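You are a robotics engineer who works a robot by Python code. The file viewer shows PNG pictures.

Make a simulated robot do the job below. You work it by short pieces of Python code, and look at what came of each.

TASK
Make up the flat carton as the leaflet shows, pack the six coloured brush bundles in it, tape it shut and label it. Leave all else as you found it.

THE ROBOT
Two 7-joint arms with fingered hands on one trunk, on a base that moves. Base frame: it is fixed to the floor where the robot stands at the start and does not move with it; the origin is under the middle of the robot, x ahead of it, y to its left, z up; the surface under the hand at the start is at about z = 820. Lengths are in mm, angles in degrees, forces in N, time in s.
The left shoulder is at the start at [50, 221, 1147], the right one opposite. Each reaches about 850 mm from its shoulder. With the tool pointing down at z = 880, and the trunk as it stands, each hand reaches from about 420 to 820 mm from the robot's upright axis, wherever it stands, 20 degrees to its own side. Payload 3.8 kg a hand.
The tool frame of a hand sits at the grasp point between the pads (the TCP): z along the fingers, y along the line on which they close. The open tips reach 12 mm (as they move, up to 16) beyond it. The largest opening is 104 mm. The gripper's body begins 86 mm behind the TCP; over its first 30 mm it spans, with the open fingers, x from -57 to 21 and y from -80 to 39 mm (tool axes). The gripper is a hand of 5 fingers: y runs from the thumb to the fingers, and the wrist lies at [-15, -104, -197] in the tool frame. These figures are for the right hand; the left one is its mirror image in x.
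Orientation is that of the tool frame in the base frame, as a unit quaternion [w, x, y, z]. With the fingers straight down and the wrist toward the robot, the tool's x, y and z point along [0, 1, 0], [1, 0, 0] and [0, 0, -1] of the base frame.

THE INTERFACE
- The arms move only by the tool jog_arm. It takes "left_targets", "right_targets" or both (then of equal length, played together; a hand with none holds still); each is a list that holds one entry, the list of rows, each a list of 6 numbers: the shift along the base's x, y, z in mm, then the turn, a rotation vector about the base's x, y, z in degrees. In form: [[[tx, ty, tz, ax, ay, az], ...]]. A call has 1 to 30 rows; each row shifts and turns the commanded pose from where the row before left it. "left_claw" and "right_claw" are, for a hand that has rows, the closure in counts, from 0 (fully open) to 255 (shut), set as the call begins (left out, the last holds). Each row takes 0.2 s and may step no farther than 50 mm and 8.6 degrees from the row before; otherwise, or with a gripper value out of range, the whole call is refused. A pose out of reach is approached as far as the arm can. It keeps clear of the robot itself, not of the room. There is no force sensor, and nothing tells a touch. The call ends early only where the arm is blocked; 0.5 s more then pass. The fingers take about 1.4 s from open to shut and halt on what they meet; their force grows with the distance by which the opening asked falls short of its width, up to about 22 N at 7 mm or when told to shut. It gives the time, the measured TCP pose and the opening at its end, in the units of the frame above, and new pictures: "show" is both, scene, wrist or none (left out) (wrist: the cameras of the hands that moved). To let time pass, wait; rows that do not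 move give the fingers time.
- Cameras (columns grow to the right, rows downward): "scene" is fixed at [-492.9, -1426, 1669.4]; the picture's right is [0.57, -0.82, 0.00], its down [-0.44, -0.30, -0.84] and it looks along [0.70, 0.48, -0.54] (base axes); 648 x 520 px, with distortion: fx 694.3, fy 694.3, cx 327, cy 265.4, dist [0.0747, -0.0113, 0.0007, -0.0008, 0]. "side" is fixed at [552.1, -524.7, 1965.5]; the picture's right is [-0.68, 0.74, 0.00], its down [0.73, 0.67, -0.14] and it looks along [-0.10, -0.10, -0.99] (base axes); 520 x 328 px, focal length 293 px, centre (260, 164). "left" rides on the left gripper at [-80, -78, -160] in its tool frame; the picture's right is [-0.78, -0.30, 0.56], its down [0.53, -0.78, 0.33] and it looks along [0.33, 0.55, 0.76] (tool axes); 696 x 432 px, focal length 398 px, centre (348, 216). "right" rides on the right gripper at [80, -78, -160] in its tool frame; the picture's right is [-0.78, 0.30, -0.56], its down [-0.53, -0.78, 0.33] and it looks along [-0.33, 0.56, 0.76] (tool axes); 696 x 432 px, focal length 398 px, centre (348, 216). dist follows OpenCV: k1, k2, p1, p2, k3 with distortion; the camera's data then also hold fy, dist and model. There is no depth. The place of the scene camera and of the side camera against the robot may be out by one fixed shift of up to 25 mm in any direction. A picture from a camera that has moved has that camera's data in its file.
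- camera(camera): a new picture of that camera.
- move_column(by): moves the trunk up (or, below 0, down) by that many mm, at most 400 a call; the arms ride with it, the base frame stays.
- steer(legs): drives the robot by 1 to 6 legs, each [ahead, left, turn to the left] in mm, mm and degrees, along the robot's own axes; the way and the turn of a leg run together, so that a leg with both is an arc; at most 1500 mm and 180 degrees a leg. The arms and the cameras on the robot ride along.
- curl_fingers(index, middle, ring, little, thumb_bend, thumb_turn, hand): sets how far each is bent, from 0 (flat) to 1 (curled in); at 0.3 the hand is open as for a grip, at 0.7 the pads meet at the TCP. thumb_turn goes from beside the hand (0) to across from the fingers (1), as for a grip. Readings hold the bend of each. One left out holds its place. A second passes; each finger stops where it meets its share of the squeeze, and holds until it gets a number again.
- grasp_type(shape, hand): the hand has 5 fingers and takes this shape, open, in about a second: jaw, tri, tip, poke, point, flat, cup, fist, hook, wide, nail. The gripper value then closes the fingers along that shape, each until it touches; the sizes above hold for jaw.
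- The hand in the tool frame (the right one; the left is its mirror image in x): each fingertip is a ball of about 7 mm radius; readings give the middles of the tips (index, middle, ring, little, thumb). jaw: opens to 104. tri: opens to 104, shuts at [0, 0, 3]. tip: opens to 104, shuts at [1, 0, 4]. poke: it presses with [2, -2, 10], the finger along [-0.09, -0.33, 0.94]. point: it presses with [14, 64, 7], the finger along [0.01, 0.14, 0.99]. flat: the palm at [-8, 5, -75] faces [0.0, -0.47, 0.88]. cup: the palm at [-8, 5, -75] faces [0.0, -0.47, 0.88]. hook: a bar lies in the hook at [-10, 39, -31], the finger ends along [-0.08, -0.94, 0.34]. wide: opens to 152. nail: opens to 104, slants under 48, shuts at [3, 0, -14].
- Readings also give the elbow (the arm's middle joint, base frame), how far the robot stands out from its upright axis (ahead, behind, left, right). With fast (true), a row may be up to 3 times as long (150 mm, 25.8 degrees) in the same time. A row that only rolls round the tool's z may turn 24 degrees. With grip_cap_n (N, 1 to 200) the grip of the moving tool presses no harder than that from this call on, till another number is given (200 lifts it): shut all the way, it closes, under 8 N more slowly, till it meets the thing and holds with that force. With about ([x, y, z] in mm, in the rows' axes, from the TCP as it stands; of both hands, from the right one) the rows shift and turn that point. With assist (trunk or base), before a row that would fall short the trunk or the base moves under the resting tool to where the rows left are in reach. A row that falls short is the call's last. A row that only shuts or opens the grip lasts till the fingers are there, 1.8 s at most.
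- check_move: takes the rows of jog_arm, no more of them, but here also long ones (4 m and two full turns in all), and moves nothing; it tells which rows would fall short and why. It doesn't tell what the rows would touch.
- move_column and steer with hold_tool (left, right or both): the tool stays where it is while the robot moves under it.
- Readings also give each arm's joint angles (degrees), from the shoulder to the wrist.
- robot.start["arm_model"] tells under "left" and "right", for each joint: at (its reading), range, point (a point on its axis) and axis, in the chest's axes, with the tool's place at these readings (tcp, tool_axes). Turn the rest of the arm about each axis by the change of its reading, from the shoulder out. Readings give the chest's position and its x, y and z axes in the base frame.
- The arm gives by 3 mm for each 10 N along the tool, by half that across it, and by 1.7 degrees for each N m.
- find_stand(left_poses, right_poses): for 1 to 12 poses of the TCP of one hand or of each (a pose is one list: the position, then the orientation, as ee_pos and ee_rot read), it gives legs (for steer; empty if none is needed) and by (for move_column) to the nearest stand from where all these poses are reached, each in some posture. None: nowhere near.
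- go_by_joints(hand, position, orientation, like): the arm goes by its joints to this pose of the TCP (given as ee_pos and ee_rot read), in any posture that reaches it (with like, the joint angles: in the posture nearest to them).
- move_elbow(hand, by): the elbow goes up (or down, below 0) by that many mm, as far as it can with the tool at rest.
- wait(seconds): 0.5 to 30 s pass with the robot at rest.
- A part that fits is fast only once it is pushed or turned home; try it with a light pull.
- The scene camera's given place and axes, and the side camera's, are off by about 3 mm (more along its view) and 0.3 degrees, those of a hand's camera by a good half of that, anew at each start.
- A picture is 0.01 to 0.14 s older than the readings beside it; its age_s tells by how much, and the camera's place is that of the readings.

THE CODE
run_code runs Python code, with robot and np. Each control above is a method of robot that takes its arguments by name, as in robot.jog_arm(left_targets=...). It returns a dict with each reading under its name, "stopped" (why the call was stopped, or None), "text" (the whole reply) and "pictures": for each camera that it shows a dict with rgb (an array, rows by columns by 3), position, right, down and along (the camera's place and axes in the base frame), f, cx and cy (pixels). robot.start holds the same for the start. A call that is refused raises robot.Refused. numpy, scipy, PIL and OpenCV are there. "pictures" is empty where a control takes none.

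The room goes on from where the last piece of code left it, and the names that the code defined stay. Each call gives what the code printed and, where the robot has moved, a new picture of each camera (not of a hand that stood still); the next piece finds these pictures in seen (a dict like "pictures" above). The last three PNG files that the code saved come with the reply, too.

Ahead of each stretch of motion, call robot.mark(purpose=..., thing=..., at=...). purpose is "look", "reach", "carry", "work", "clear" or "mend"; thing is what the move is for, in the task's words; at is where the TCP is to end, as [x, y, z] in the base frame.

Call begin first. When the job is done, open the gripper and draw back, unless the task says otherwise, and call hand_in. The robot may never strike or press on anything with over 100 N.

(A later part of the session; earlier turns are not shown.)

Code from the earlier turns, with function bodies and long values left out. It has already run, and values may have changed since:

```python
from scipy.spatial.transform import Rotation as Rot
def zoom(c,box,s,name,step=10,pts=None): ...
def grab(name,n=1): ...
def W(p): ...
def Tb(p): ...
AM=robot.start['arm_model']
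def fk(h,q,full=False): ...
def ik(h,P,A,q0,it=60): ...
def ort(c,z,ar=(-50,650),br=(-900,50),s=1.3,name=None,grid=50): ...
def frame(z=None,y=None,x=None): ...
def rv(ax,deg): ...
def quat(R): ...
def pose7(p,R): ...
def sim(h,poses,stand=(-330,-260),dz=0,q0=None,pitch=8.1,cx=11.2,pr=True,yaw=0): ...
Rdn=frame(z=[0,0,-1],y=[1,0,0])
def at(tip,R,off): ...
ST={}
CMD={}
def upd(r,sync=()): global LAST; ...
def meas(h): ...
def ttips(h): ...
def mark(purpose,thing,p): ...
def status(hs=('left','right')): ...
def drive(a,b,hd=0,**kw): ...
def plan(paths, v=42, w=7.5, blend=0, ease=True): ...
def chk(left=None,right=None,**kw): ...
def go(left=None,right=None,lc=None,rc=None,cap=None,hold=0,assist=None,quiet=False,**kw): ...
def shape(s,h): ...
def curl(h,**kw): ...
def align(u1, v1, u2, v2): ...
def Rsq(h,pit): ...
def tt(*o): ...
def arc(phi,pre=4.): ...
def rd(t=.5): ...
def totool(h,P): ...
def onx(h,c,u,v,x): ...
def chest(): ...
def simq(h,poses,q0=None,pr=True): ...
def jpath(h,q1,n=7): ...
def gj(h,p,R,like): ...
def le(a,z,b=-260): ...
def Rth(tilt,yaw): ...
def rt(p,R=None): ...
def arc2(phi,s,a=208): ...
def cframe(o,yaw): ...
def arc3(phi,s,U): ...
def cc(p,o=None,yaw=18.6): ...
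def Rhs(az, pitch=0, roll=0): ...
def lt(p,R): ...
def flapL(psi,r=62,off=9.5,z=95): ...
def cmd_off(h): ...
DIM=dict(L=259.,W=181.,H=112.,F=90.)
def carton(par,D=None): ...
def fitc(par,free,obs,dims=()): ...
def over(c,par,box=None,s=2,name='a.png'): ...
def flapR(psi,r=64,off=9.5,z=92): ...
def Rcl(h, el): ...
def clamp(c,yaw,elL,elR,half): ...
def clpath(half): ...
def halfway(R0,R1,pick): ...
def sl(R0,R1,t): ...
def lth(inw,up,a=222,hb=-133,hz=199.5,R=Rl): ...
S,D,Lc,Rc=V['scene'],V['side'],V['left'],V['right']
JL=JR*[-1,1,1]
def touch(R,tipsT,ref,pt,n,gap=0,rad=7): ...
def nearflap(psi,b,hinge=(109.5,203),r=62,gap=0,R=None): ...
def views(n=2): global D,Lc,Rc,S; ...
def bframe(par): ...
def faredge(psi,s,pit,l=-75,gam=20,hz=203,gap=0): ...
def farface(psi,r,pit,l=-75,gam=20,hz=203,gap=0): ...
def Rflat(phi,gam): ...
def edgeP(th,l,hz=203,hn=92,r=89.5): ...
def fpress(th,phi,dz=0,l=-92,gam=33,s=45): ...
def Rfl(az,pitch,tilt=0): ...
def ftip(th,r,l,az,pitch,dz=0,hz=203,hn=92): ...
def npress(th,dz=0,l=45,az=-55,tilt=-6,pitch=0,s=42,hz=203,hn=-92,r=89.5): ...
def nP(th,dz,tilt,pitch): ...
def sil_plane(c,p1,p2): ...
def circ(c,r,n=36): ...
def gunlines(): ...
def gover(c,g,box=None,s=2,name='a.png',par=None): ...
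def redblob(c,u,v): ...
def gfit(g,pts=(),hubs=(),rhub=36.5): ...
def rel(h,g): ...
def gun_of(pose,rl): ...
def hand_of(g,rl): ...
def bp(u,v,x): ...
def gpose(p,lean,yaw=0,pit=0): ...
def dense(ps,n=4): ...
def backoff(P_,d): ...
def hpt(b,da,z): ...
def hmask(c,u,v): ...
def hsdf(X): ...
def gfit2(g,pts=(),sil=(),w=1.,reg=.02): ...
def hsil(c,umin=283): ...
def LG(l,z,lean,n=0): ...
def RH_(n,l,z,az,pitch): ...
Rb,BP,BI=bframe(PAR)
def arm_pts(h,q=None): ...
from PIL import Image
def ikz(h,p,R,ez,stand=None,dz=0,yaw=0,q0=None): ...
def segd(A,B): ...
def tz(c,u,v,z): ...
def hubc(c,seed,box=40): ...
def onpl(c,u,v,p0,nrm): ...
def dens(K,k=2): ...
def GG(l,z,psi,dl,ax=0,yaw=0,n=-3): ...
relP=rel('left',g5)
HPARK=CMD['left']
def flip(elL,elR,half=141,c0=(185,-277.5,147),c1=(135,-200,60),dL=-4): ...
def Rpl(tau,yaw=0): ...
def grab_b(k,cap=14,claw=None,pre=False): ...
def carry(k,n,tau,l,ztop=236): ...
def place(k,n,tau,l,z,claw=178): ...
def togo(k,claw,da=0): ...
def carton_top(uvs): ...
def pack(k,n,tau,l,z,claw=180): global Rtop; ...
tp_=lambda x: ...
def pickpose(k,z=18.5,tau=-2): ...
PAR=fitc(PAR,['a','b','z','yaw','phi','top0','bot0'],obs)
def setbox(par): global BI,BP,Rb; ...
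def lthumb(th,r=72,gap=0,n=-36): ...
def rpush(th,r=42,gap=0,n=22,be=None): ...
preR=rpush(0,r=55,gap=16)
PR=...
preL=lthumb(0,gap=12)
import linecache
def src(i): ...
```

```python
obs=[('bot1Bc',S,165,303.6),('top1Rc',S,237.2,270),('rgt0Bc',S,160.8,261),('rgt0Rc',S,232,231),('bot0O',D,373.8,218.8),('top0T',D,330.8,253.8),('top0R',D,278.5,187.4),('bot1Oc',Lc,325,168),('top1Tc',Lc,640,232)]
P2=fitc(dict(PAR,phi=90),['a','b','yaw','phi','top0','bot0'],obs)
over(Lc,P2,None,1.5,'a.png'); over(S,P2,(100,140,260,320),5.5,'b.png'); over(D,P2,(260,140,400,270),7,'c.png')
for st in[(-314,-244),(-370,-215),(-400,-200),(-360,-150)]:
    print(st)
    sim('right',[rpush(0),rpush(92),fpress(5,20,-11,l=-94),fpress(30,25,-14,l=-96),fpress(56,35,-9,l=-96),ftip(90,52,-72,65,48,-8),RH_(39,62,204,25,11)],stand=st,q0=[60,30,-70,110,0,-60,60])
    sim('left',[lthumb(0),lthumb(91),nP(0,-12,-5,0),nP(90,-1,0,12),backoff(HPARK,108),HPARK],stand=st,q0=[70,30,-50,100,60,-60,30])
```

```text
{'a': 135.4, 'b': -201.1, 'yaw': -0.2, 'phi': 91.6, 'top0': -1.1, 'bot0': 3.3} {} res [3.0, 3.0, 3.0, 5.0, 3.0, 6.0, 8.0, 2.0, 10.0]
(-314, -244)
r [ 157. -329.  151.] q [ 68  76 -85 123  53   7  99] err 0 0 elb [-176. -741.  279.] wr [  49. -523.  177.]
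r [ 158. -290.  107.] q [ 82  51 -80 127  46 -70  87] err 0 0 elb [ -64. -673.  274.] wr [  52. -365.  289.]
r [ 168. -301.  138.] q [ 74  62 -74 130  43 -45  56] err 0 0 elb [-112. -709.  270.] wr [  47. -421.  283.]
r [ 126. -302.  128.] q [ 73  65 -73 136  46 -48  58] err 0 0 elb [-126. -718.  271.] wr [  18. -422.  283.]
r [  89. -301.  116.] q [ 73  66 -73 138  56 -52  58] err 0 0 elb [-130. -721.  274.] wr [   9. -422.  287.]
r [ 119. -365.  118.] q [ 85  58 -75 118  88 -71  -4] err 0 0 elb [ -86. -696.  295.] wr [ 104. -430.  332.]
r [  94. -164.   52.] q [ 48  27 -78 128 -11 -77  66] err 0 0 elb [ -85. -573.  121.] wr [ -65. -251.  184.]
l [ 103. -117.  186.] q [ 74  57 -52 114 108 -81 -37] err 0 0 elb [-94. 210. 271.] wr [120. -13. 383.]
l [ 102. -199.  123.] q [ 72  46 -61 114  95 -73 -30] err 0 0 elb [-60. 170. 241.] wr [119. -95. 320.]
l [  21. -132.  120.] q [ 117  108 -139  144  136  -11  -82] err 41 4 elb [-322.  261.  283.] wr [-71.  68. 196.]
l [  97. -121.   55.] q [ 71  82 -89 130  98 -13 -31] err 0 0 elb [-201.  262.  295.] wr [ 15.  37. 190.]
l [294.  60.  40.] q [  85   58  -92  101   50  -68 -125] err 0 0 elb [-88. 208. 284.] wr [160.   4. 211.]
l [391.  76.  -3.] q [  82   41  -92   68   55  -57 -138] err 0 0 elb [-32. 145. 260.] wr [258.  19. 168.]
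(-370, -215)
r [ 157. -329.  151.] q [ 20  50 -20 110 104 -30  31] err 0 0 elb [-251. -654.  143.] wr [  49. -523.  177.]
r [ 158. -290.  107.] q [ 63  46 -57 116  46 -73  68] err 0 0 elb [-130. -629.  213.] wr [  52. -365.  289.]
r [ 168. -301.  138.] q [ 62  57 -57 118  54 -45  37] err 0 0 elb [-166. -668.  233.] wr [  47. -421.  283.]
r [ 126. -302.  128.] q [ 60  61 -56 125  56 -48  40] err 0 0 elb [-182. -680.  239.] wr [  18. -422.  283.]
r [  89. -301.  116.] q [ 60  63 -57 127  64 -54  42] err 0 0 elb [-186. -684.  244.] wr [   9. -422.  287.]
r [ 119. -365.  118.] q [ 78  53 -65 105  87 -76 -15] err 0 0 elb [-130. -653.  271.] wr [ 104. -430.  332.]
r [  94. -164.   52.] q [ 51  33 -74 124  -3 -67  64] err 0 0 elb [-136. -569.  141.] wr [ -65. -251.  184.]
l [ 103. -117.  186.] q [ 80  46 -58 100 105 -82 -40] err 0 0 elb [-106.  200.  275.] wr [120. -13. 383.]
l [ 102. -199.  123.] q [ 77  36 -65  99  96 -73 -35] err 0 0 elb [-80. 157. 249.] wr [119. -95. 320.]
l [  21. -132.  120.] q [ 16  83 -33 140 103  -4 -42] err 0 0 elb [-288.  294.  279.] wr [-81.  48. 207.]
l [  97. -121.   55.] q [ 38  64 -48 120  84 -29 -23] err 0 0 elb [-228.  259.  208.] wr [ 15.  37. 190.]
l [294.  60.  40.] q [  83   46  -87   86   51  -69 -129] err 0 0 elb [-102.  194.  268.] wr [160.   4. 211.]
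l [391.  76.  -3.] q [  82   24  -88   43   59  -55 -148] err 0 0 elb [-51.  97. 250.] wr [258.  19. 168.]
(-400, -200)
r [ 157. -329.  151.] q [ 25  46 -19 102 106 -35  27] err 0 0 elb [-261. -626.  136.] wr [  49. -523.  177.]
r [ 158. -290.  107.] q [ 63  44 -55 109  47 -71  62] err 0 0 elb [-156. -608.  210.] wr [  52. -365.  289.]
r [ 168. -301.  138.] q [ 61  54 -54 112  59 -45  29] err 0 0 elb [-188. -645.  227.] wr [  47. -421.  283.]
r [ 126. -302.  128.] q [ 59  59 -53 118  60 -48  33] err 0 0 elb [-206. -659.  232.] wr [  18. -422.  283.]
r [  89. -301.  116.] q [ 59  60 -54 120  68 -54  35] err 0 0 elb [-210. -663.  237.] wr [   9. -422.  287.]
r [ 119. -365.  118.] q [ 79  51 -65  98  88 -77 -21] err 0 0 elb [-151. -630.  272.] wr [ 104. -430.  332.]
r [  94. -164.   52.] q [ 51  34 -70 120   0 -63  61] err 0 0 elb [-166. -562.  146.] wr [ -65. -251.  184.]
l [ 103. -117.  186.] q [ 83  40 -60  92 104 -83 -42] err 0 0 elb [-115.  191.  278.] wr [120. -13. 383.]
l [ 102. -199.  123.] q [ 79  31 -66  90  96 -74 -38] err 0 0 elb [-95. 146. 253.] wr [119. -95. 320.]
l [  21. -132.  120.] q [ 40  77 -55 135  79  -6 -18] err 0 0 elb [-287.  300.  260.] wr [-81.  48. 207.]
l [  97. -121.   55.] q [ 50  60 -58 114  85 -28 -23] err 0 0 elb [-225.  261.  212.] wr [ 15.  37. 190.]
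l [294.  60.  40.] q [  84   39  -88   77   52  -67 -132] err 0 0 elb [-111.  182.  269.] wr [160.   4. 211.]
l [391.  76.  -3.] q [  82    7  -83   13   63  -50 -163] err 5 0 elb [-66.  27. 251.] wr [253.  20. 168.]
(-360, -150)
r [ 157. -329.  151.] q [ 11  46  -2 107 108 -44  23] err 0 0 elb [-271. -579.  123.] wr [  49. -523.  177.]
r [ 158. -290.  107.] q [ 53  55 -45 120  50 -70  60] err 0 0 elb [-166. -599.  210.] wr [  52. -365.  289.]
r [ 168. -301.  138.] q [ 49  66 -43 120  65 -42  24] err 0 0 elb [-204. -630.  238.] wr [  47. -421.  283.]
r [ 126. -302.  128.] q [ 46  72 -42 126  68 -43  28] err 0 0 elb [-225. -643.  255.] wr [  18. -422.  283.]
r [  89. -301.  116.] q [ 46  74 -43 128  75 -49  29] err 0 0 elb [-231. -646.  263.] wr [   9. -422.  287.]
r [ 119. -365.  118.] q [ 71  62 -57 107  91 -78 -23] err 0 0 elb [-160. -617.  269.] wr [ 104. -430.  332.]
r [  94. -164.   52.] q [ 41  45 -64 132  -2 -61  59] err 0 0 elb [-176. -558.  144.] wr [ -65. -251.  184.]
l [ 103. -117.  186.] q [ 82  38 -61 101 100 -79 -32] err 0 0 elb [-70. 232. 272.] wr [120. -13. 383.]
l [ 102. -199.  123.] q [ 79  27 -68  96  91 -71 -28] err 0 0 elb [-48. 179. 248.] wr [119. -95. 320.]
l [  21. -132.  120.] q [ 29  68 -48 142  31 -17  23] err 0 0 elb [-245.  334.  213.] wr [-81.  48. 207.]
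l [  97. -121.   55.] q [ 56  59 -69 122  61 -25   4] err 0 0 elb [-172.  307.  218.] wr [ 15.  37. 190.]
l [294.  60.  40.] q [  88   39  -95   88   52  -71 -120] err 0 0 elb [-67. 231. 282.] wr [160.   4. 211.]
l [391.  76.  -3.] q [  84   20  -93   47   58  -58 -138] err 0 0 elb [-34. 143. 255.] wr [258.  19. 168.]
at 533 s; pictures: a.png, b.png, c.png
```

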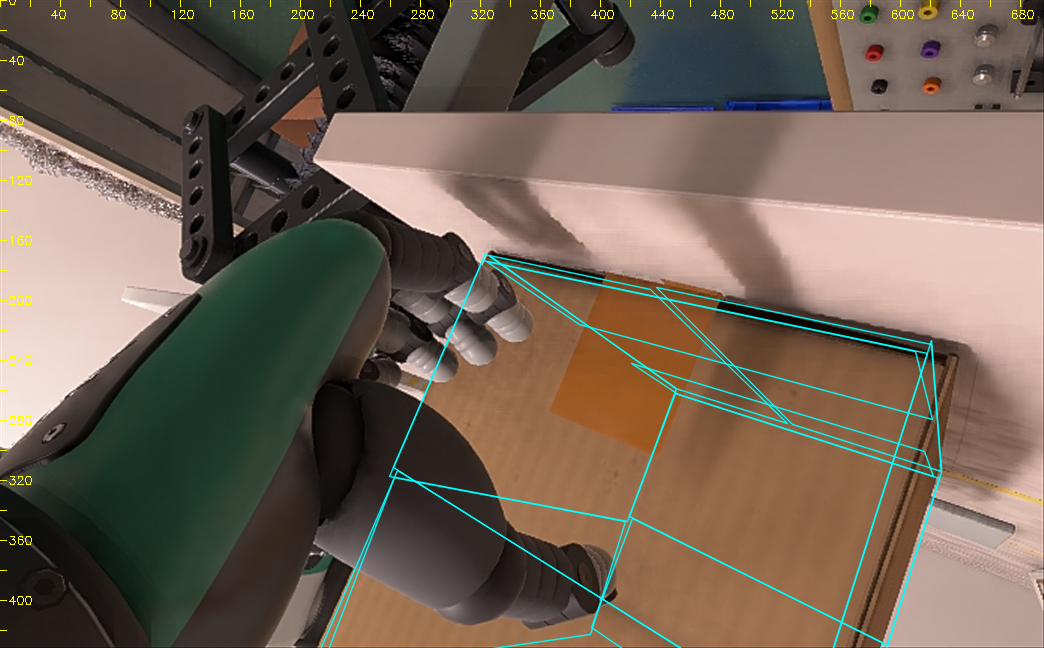

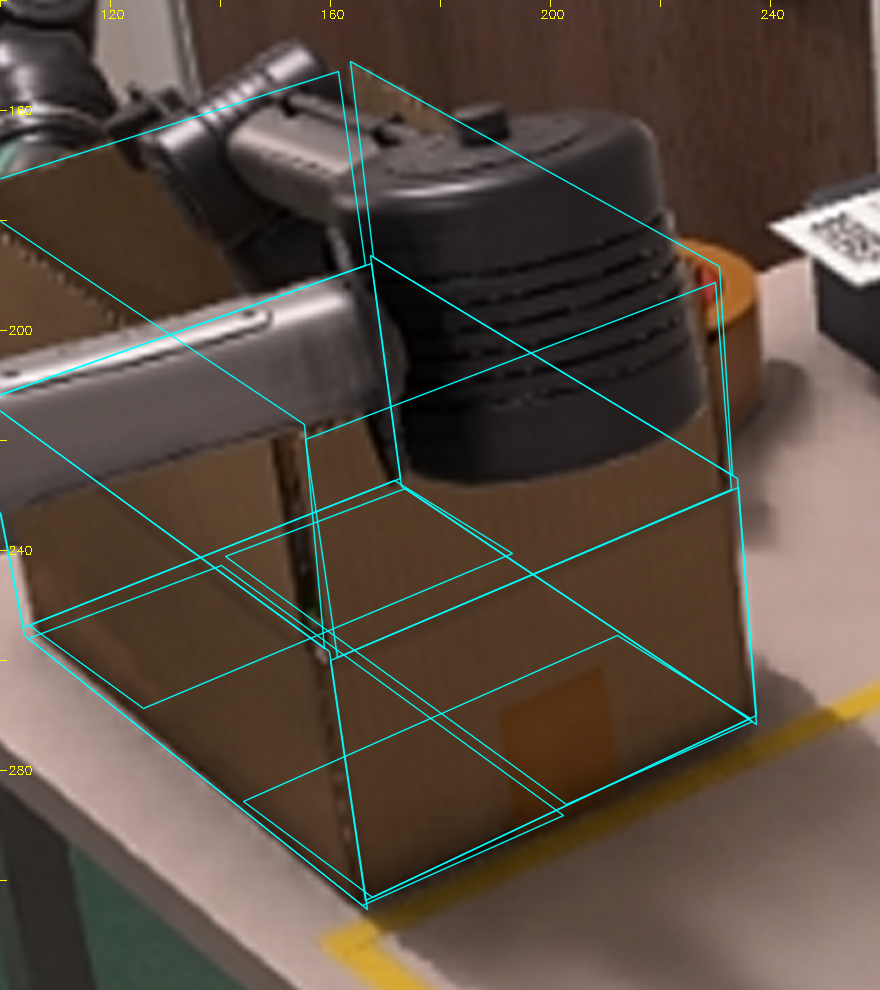

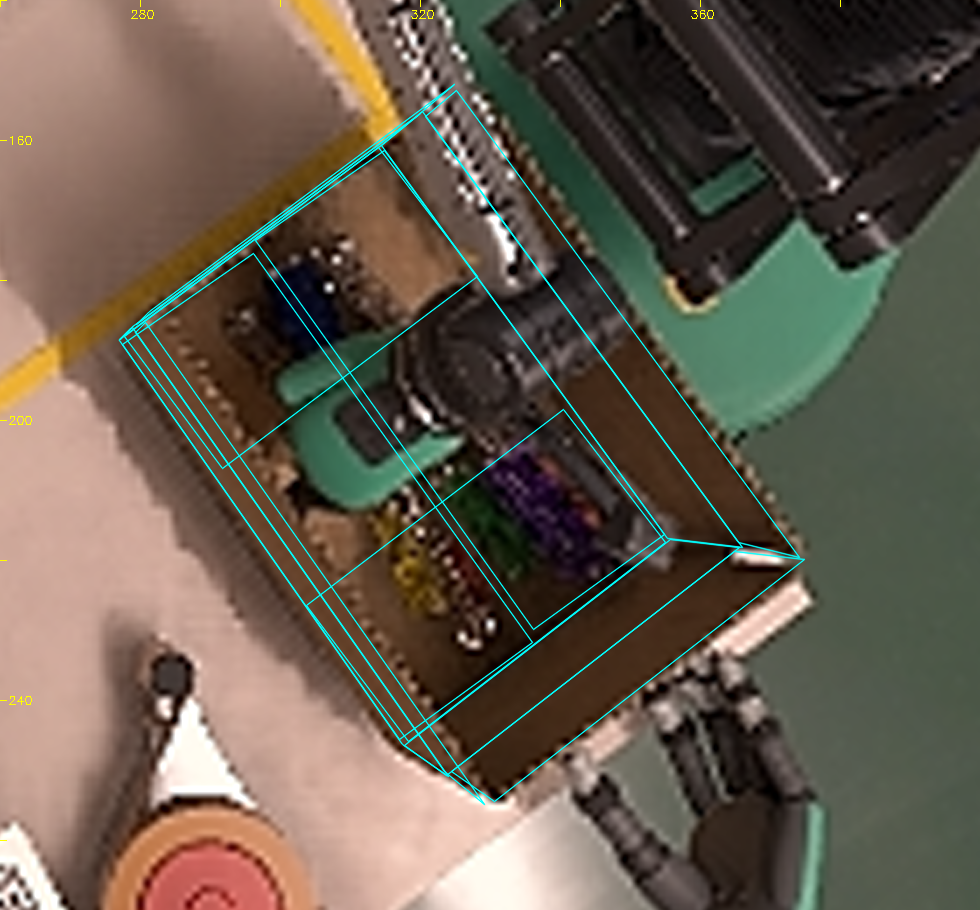

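```python
PAR=dict(P2,a=134.5,b=-200.,yaw=0.,phi=90.); setbox(PAR)
ST0=(-400,-200); x,y,t=ST['robot x, y, heading']; s0=Tb([x,y,0]); dS=np.array([ST0[0]-s0[0],ST0[1]-s0[1],0]); print(s0,dS)
def fkT(h,q):
    pc,Rc_=chest(); P,A=fk(h,q,True)[:2]; return Rc_.apply(P)+pc,Rc_*Rot.from_matrix(A)
preL=lthumb(0,gap=12); preR=rpush(0,gap=14); print(preL[0],preR[0])
upL=(preL[0]+[0,0,62]-dS,preL[1])
qa=np.array(ST['left_joint angles']); qb=simq('left',[upL],q0=[74,57,-52,114,108,-81,-37])[0]
Rs=[fkT('left',qa+(qb-qa)*t)[1] for t in(.2,.4,.6,.8)]
PL=[(np.array(p,float),R) for p,R in zip([(142,-2,100),(150,5,170),(162,-10,245),(175,-75,272)],Rs)]+[upL]
r0=CMD['right']
upR=(np.array([160,-365,240.])-dS,rv('a',45)*Rdn)
PR=[((r0[0]+[0,0,70]),r0[1]),((r0[0]+[0,0,140]),r0[1]),(r0[0]+[8,-25,205],sl(r0[1],upR[1],.15)),(r0[0]+[50,-110,222],sl(r0[1],upR[1],.6)),upR]
rows,poses=plan({'left':PL,'right':PR},blend=1)
for (p,R),(p2,R2) in list(zip(poses['left'],poses['right']))[::2]:
    print('L',(p+R.apply(np.vstack([JL[[0,3,4]],[-80,-78,-160]]))).round().tolist(),'R',p2.round(),'cam',(p2+R2.apply([80,-78,-160])).round())
chk(PL,PR,blend=1)
_=simq('left',PL); _=simq('right',PR)
```

```text
[-314.1 -244.  -820. ] [-85.9  44.    0. ]
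[  98.5 -106.   186. ] [ 156.5 -342.5  151. ]
l [ 184. -150.  248.] q [ 91  40 -61  90 108 -86 -39] err 0 0 elb [-29. 152. 313.] wr [199. -46. 445.]
L [[103.0, -31.0, 28.0], [70.0, -7.0, 62.0], [181.0, -31.0, 115.0], [256.0, 129.0, 69.0]] R [ 136. -212.   52.] cam [ 111. -132.  228.]
L [[115.0, -21.0, 32.0], [78.0, 9.0, 56.0], [171.0, -21.0, 134.0], [272.0, 125.0, 96.0]] R [ 136. -212.   76.] cam [ 111. -132.  253.]
L [[128.0, -13.0, 38.0], [90.0, 22.0, 51.0], [160.0, -10.0, 150.0], [283.0, 121.0, 127.0]] R [ 136. -212.  101.] cam [ 111. -132.  277.]
L [[141.0, -9.0, 53.0], [106.0, 31.0, 55.0], [149.0, -1.0, 169.0], [290.0, 114.0, 167.0]] R [ 136. -212.  125.] cam [ 111. -132.  302.]
L [[155.0, -10.0, 78.0], [126.0, 34.0, 71.0], [139.0, 6.0, 193.0], [292.0, 101.0, 216.0]] R [ 136. -212.  150.] cam [ 111. -132.  326.]
L [[167.0, -13.0, 106.0], [147.0, 34.0, 91.0], [131.0, 13.0, 214.0], [287.0, 90.0, 265.0]] R [ 136. -212.  174.] cam [ 111. -132.  350.]
L [[178.0, -21.0, 137.0], [169.0, 27.0, 116.0], [125.0, 18.0, 233.0], [277.0, 76.0, 314.0]] R [ 137. -217.  197.] cam [ 111. -140.  375.]
L [[187.0, -32.0, 170.0], [190.0, 15.0, 146.0], [122.0, 20.0, 252.0], [262.0, 60.0, 361.0]] R [ 140. -225.  220.] cam [ 112. -156.  400.]
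L [[194.0, -44.0, 204.0], [208.0, 1.0, 180.0], [122.0, 22.0, 269.0], [242.0, 48.0, 403.0]] R [ 143. -234.  242.] cam [ 112. -172.  424.]
L [[197.0, -66.0, 228.0], [223.0, -24.0, 206.0], [126.0, 13.0, 276.0], [219.0, 27.0, 431.0]] R [ 152. -255.  254.] cam [ 116. -209.  440.]
L [[198.0, -94.0, 244.0], [234.0, -58.0, 228.0], [133.0, -2.0, 276.0], [195.0, 3.0, 447.0]] R [ 167. -284.  260.] cam [ 123. -259.  449.]
L [[197.0, -120.0, 260.0], [241.0, -92.0, 251.0], [143.0, -18.0, 277.0], [170.0, -17.0, 457.0]] R [ 181. -313.  266.] cam [ 129. -310.  454.]
L [[192.0, -148.0, 261.0], [242.0, -128.0, 262.0], [154.0, -38.0, 269.0], [147.0, -37.0, 451.0]] R [ 200. -342.  261.] cam [ 139. -359.  446.]
L [[186.0, -176.0, 255.0], [237.0, -164.0, 265.0], [167.0, -60.0, 258.0], [126.0, -55.0, 435.0]] R [ 220. -372.  252.] cam [ 152. -407.  431.]
L [[180.0, -201.0, 247.0], [229.0, -199.0, 267.0], [181.0, -84.0, 248.0], [108.0, -69.0, 414.0]] R [ 241. -402.  242.] cam [ 165. -454.  414.]
30 rows: every row is in reach
left fingertips at the last pose, as now bent (base frame): [[447.0, -364.0, 1064.0], [463.0, -369.0, 1065.0], [479.0, -373.0, 1068.0], [494.0, -377.0, 1081.0], [471.0, -280.0, 1065.0]]
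right fingertips at the last pose, as now bent (base frame): [[489.0, -605.0, 1068.0], [456.0, -629.0, 1084.0], [450.0, -646.0, 1079.0], [446.0, -658.0, 1074.0], [444.0, -596.0, 1069.0]]
l [142.  -2. 100.] q [  61   55  -57   68  127 -104   86] err 0 0 elb [-107.  206.  229.] wr [219. 190. 186.]
l [150.   5. 170.] q [  74   55  -61   68  126 -104   50] err 0 0 elb [-90. 206. 266.] wr [239. 181. 275.]
l [162. -10. 245.] q [  88   52  -65   69  125 -103   18] err 0 0 elb [-67. 194. 308.] wr [250. 142. 383.]
l [175. -75. 272.] q [ 93  45 -62  77 119 -97 -10] err 0 0 elb [-44. 171. 324.] wr [238.  51. 446.]
l [ 184. -150.  248.] q [ 91  41 -62  90 109 -86 -39] err 0 0 elb [-29. 152. 315.] wr [199. -46. 445.]
r [ 136. -212.  116.] q [107  22 -98 103  78 -81  83] err 0 0 elb [  12. -543.  368.] wr [  97. -227.  336.]
r [ 136. -212.  186.] q [113  22 -93 101  85 -86  79] err 0 0 elb [   6. -543.  399.] wr [  97. -227.  406.]
r [ 144. -237.  251.] q [116  30 -88 104  89 -86  77] err 0 0 elb [ -14. -583.  414.] wr [  95. -277.  466.]
r [ 186. -322.  268.] q [103  55 -76 113  86 -70  69] err 0 0 elb [ -78. -684.  354.] wr [ 106. -428.  448.]
r [ 246. -409.  240.] q [ 81  69 -64 106  95 -47  49] err 0 0 elb [-137. -723.  304.] wr [ 141. -559.  369.]
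at 533 s; pictures: scene, side
```

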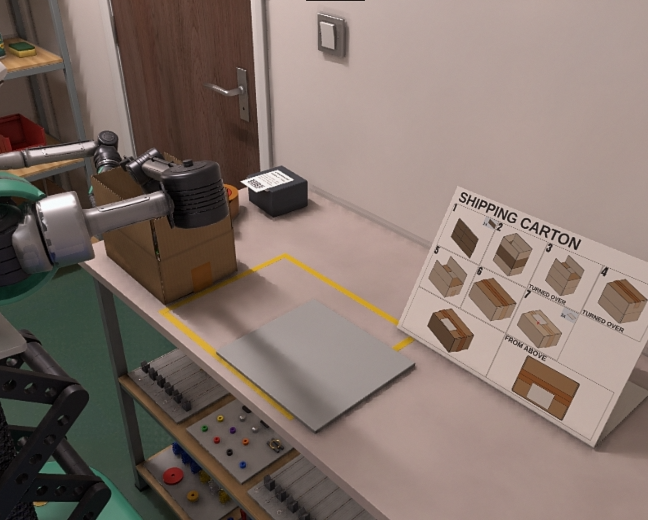

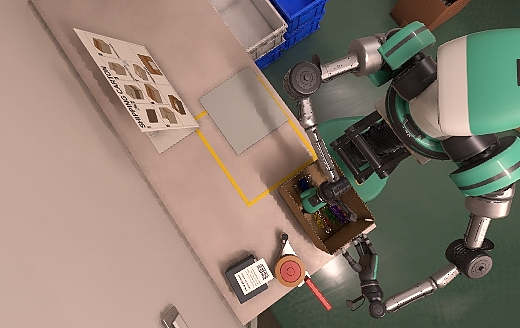

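```python
mark('reach','top short flaps of the carton',preL[0])
go(PL,PR,blend=1,lc=0)
drive(ST0[0],ST0[1],0)
status()
views(3)
over(Lc,PAR,None,1.5,'a.png'); over(Rc,PAR,None,1.5,'b.png'); over(S,PAR,(80,100,280,320),4.5,'c.png')
```

```text
left p [ 183.1 -150.   248.8] dev [-1.3 -0.   0.8] [0.1 0.1 0. ] w 96.7 q [ 81  35 -45  90  99 -95 -36] elb [-20. 129. 272.]
right p [ 245.6 -411.4  236.4] dev [-0.3 -2.4 -3.6] [ 0.1 -0.3  0. ] w 30.5 q [ 95  71 -80 106 100 -42  48] elb [-140. -728.  327.]
stand [-403.7 -195.7] 0.0
left p [  99.3 -109.4  247.1] dev [0. 0. 0.] [0. 0. 0.] w 96.7 q [ 80  35 -45  91  99 -95 -36] elb [-104.  173.  270.]
right p [ 163.3 -369.7  235.2] dev [0. 0. 0.] [0. 0. 0.] w 30.5 q [ 95  71 -80 106 100 -42  48] elb [-228. -682.  327.]
at 544 s; pictures: scene, right, left, side, a.png, b.png, c.png
```

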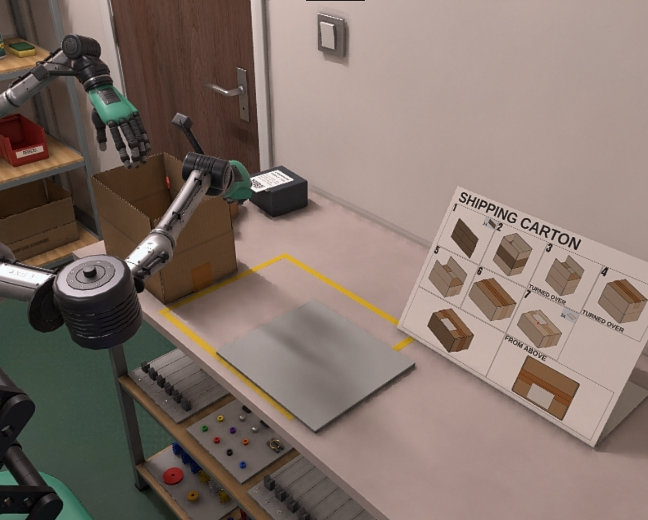

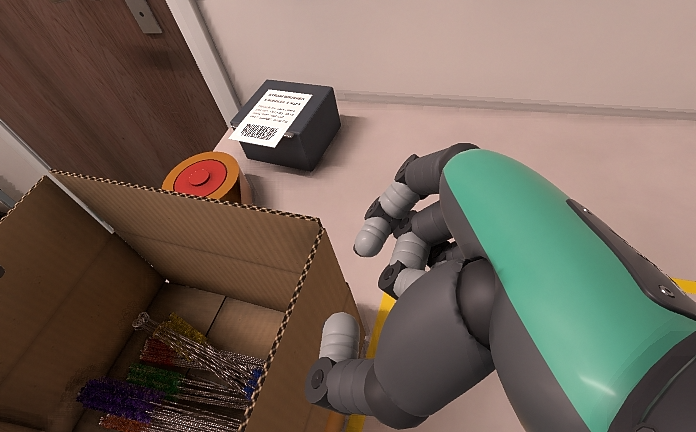

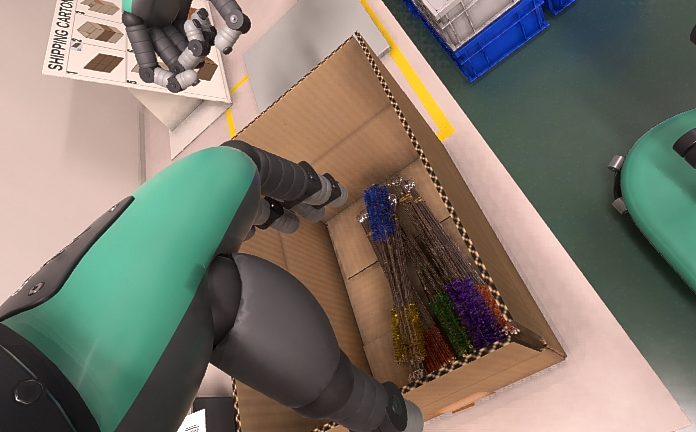

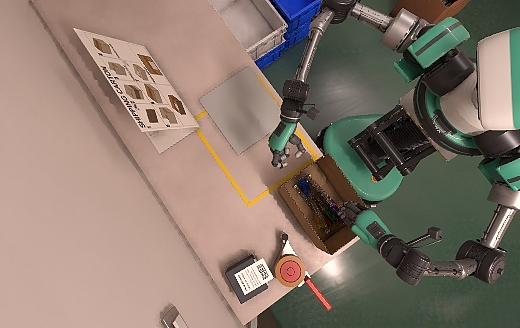

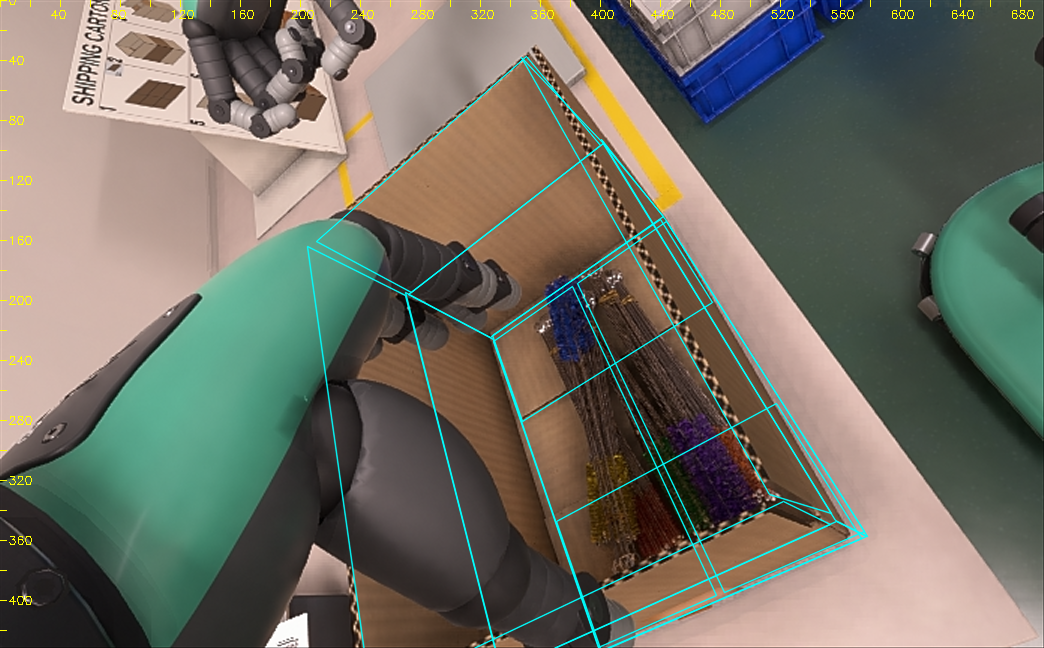

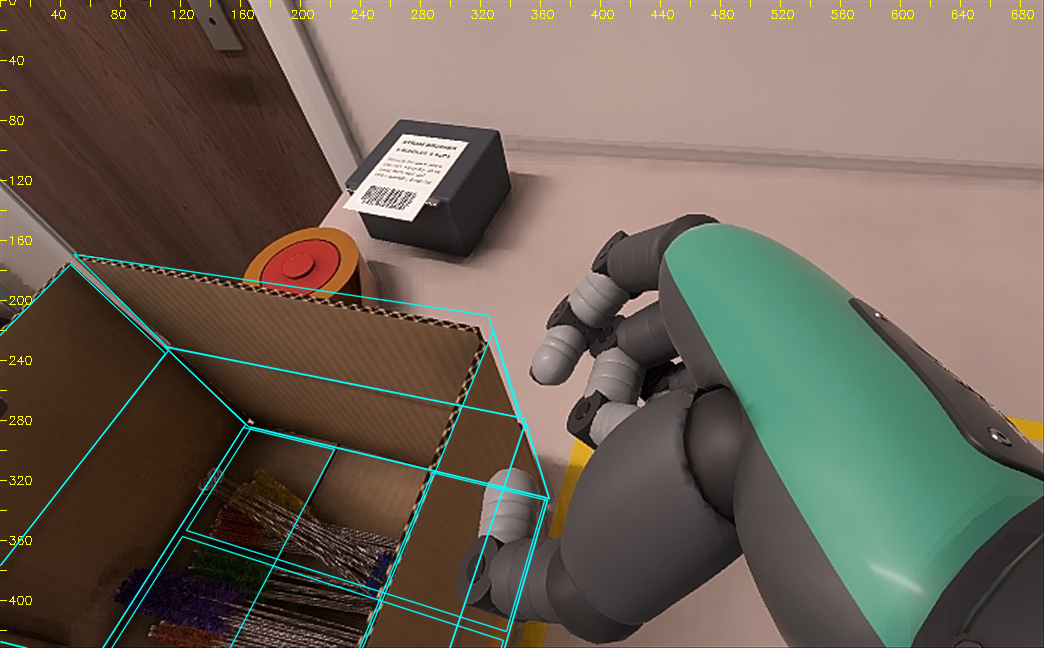

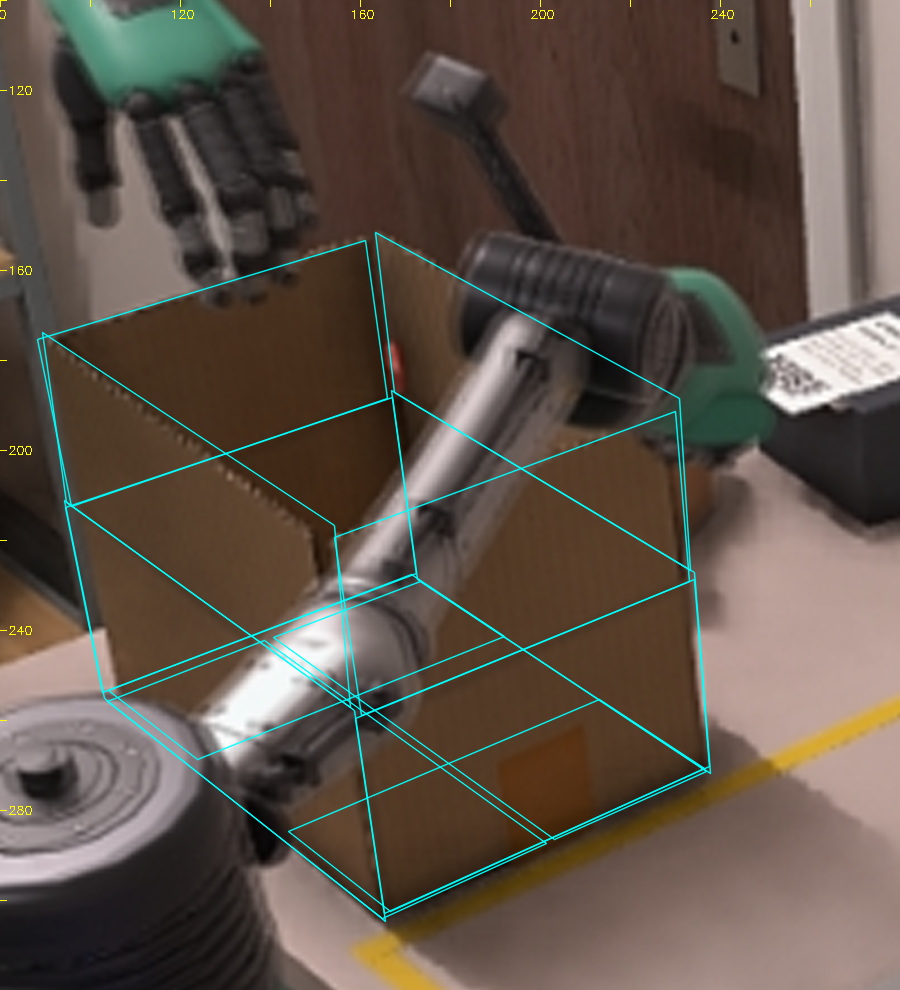

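```python
obs=[('bot0B',Lc,357,31),('rgt0B',Lc,352.5,35),('bot0O',Lc,514,332),('bot1Oc',Lc,565,356),('top0T',Rc,52,171),('lft0T',Rc,45,177),('top0R',Rc,320,218.5),('rgt0R',Rc,324,228),('bot1Bc',S,165,303.6),('top1Rc',S,237,270),('top0T',S,163.5,152)]
PAR=fitc(PAR,['a','b','yaw','phi','top0','bot0','lft0','rgt0'],obs); setbox(PAR)
preL=lthumb(0,gap=10); preR=rpush(0,r=70,gap=12)
ths=[(0,0,70),(12,12,70),(24,25,67),(35,45,60),(45,70,48),(55,91,42),(75,91,42),(90,91,42)]
FLl=[lthumb(a) for a,b,r in ths]; FRr=[rpush(b,r) for a,b,r in ths]
midR=((CMD['right'][0]+preR[0])/2+[0,-10,0],sl(CMD['right'][1],preR[1],.6))
midL=((CMD['left'][0]+preL[0])/2+[0,2,0],preL[1])
chk([midL,preL]+FLl,[midR,preR]+FRr,v=25)
go([midL,preL],[midR,preR],rc=255,blend=.6,v=30)
mark('work','top short flaps of the carton',FLl[-1][0])
go(FLl[:4],FRr[:4],blend=.3,v=16,w=5)
views(3)
p2=dict(PAR,lft0=35,rgt0=45); over(Lc,p2,None,1.5,'a.png'); over(Rc,p2,None,1.5,'b.png'); over(S,p2,(80,100,280,320),4.5,'c.png')
print(BI(ttips('left')).round(),BI(ttips('right')).round())
```

```text
{'a': 137.1, 'b': -200.4, 'yaw': -1.8, 'phi': 92.1, 'top0': 3.0, 'bot0': -1.4, 'lft0': -6.0, 'rgt0': 0.9} {} res [1.0, 2.0, 3.0, 3.0, 3.0, 8.0, 1.0, 5.0, 2.0, 4.0, 1.0]
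16 rows: every row is in reach
left fingertips at the last pose, as now bent (base frame): [[350.0, -407.0, 942.0], [367.0, -412.0, 941.0], [382.0, -417.0, 944.0], [398.0, -418.0, 964.0], [385.0, -295.0, 943.0]]
right fingertips at the last pose, as now bent (base frame): [[425.0, -460.0, 944.0], [394.0, -475.0, 971.0], [386.0, -491.0, 974.0], [382.0, -504.0, 976.0], [380.0, -450.0, 945.0]]
left p [ 101.6 -107.3  186.7] dev [-2.3  0.   0.7] [ 0.  -0.2  0.2] w 96.7 q [ 74  36 -47  92  96 -91 -42] elb [-115.  178.  242.]
right p [ 149.8 -341.4  180.4] dev [-4.9  0.1  1.4] [-0.3 -0.2 -0.2] w 0.1 q [ 56  70 -60 105 154 -18   0] elb [-249. -683.  254.]
left p [  99.6 -156.4  178.9] dev [-2.7  4.1  0.2] [ 0.1 -0.1  0.2] w 95.4 q [ 74  30 -50  91  92 -88 -38] elb [-100.  152.  237.]
right p [ 153.2 -286.6  156.2] dev [-3.1  2.   5.1] [-0.1 -0.7  0. ] w 0.1 q [ 101   63 -103  112   75  -22   77] elb [-195. -665.  328.]
[[-45. -15. 263.]
 [-27. -16. 262.]
 [-12. -17. 266.]
 [  4. -15. 286.]
 [-40. 101. 265.]] [[  22.  -94.  256.]
 [  16. -136.  276.]
 [  14. -152.  268.]
 [  12. -163.  262.]
 [  12.  -97.  254.]]
at 554 s; pictures: scene, right, left, side, a.png, b.png, c.png
```

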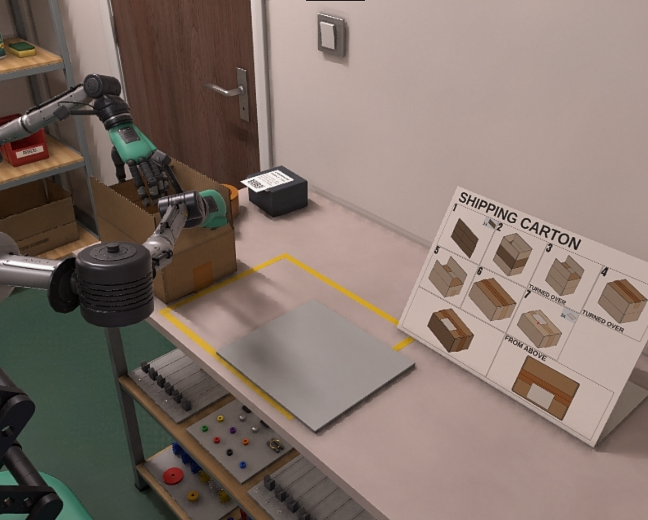

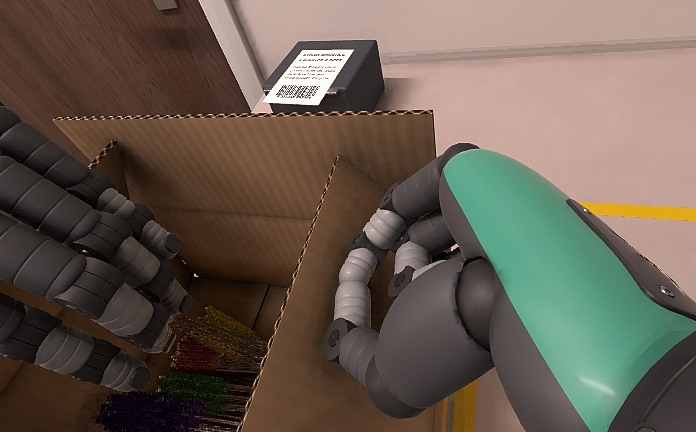

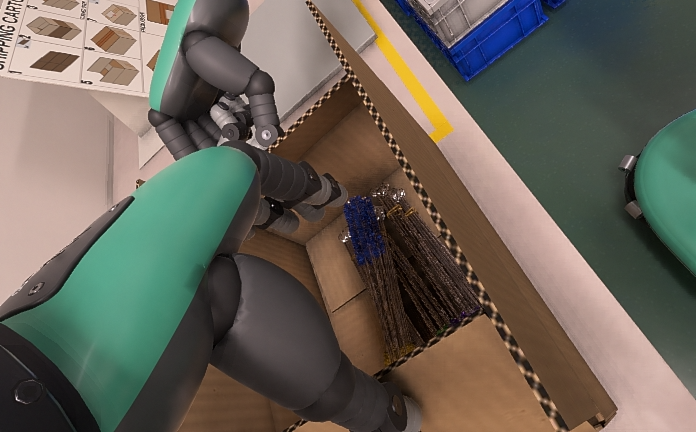

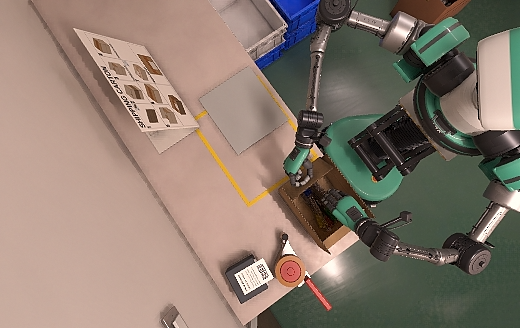

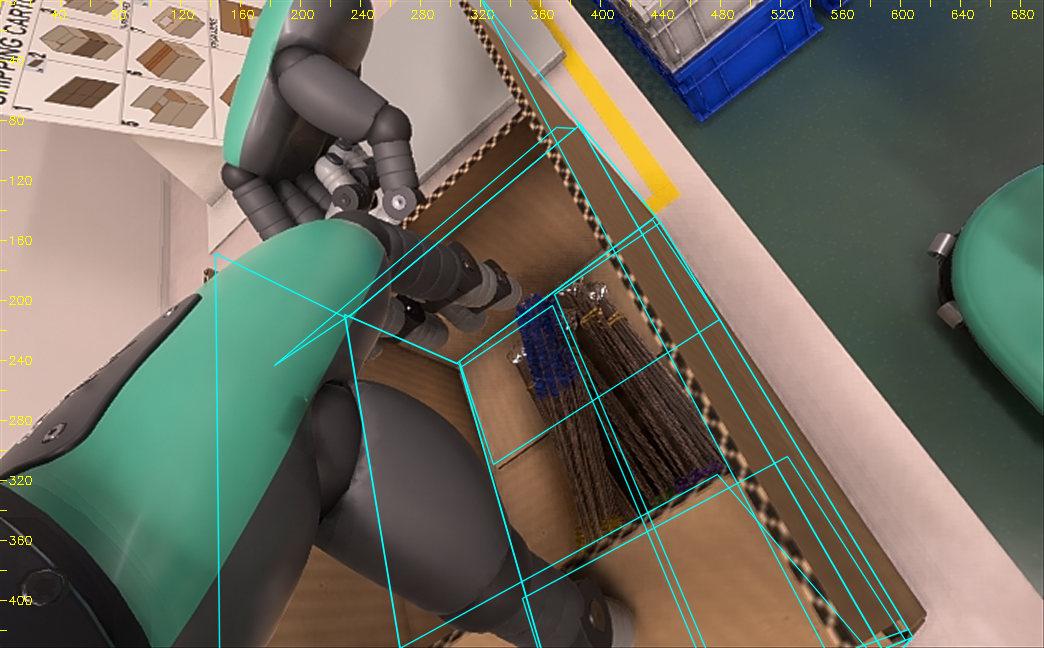

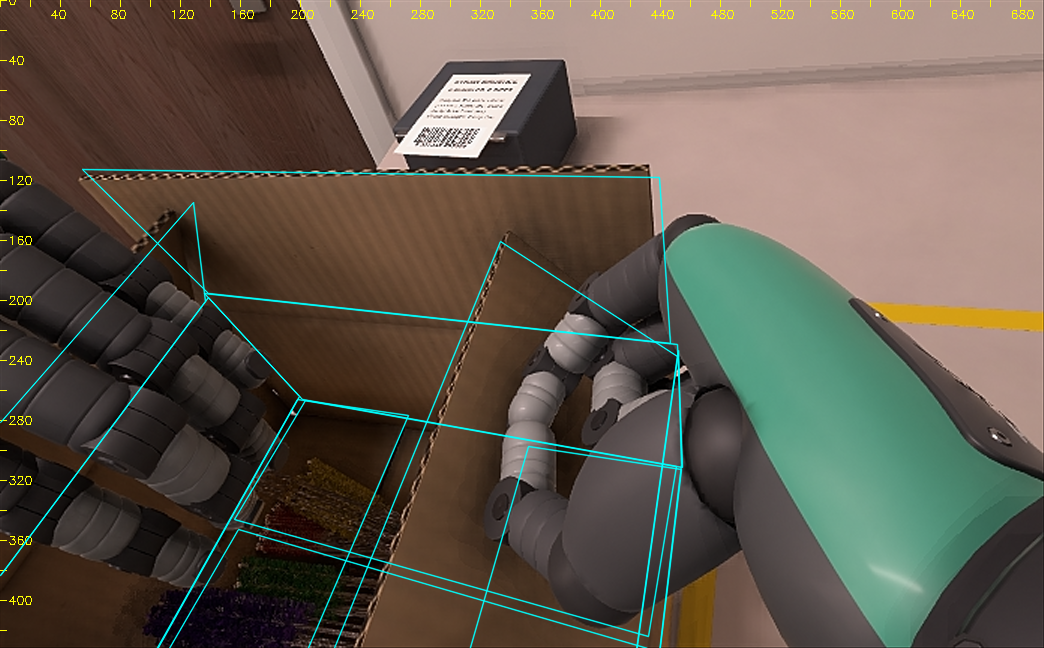

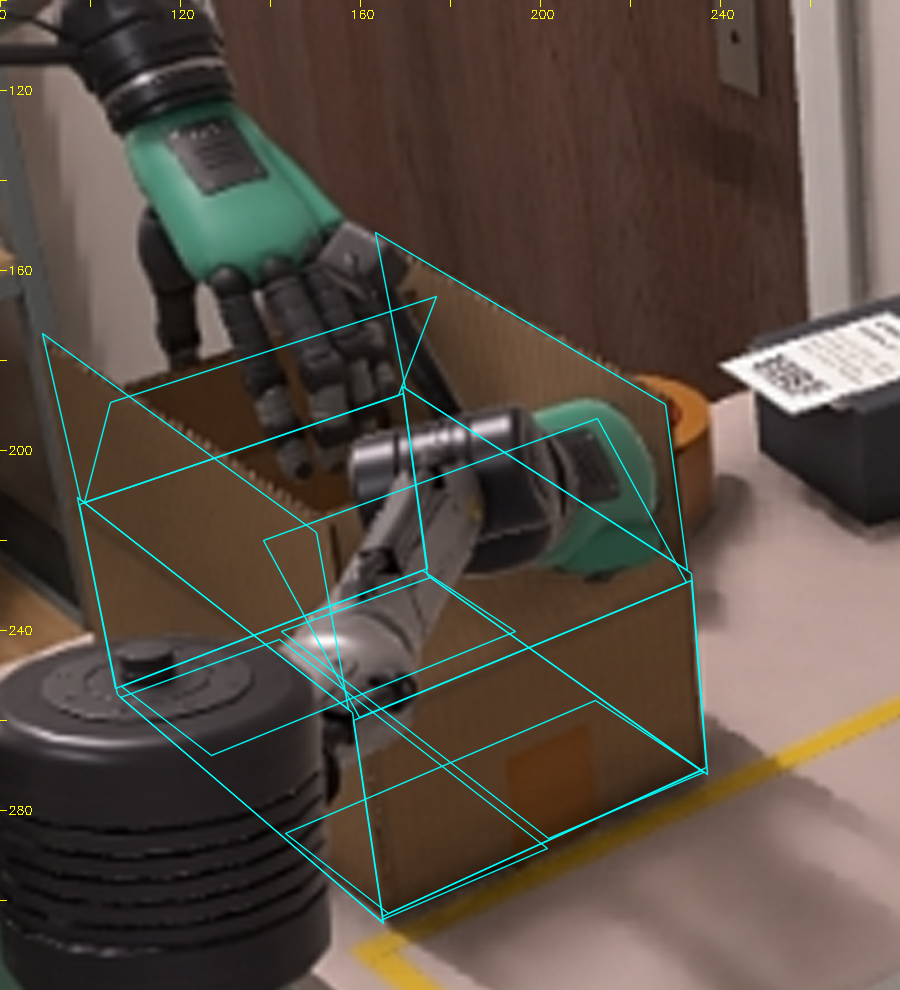

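```python
go(FLl[4:],FRr[4:],blend=.3,v=18,w=5)
views(3)
p2=dict(PAR,lft0=90,rgt0=90); over(Lc,p2,None,1.5,'a.png'); over(Rc,p2,None,1.5,'b.png'); over(D,p2,(250,130,400,280),6.5,'c.png')
print(BI(ttips('left')).round(),BI(ttips('right')).round())
```

```text
left p [  98.9 -197.4  128.4] dev [-2.2  2.   4.4] [-0.1 -0.4  0.3] w 93.8 q [ 70  26 -53  90  86 -82 -38] elb [-101.  130.  216.]
right p [ 152.5 -287.5  110.4] dev [-3.8  2.8  2.5] [-0.2 -0.1  0.1] w 0.1 q [ 106   50 -106  111   60  -49   82] elb [-143. -624.  351.]
[[-44. -56. 213.]
 [-26. -56. 212.]
 [-11. -58. 215.]
 [  4. -55. 235.]
 [-39.  60. 215.]] [[  22.  -88.  213.]
 [  15. -114.  251.]
 [  14. -132.  252.]
 [  11. -145.  252.]
 [  10.  -90.  212.]]
at 560 s; pictures: scene, right, left, side, a.png, b.png, c.png
```

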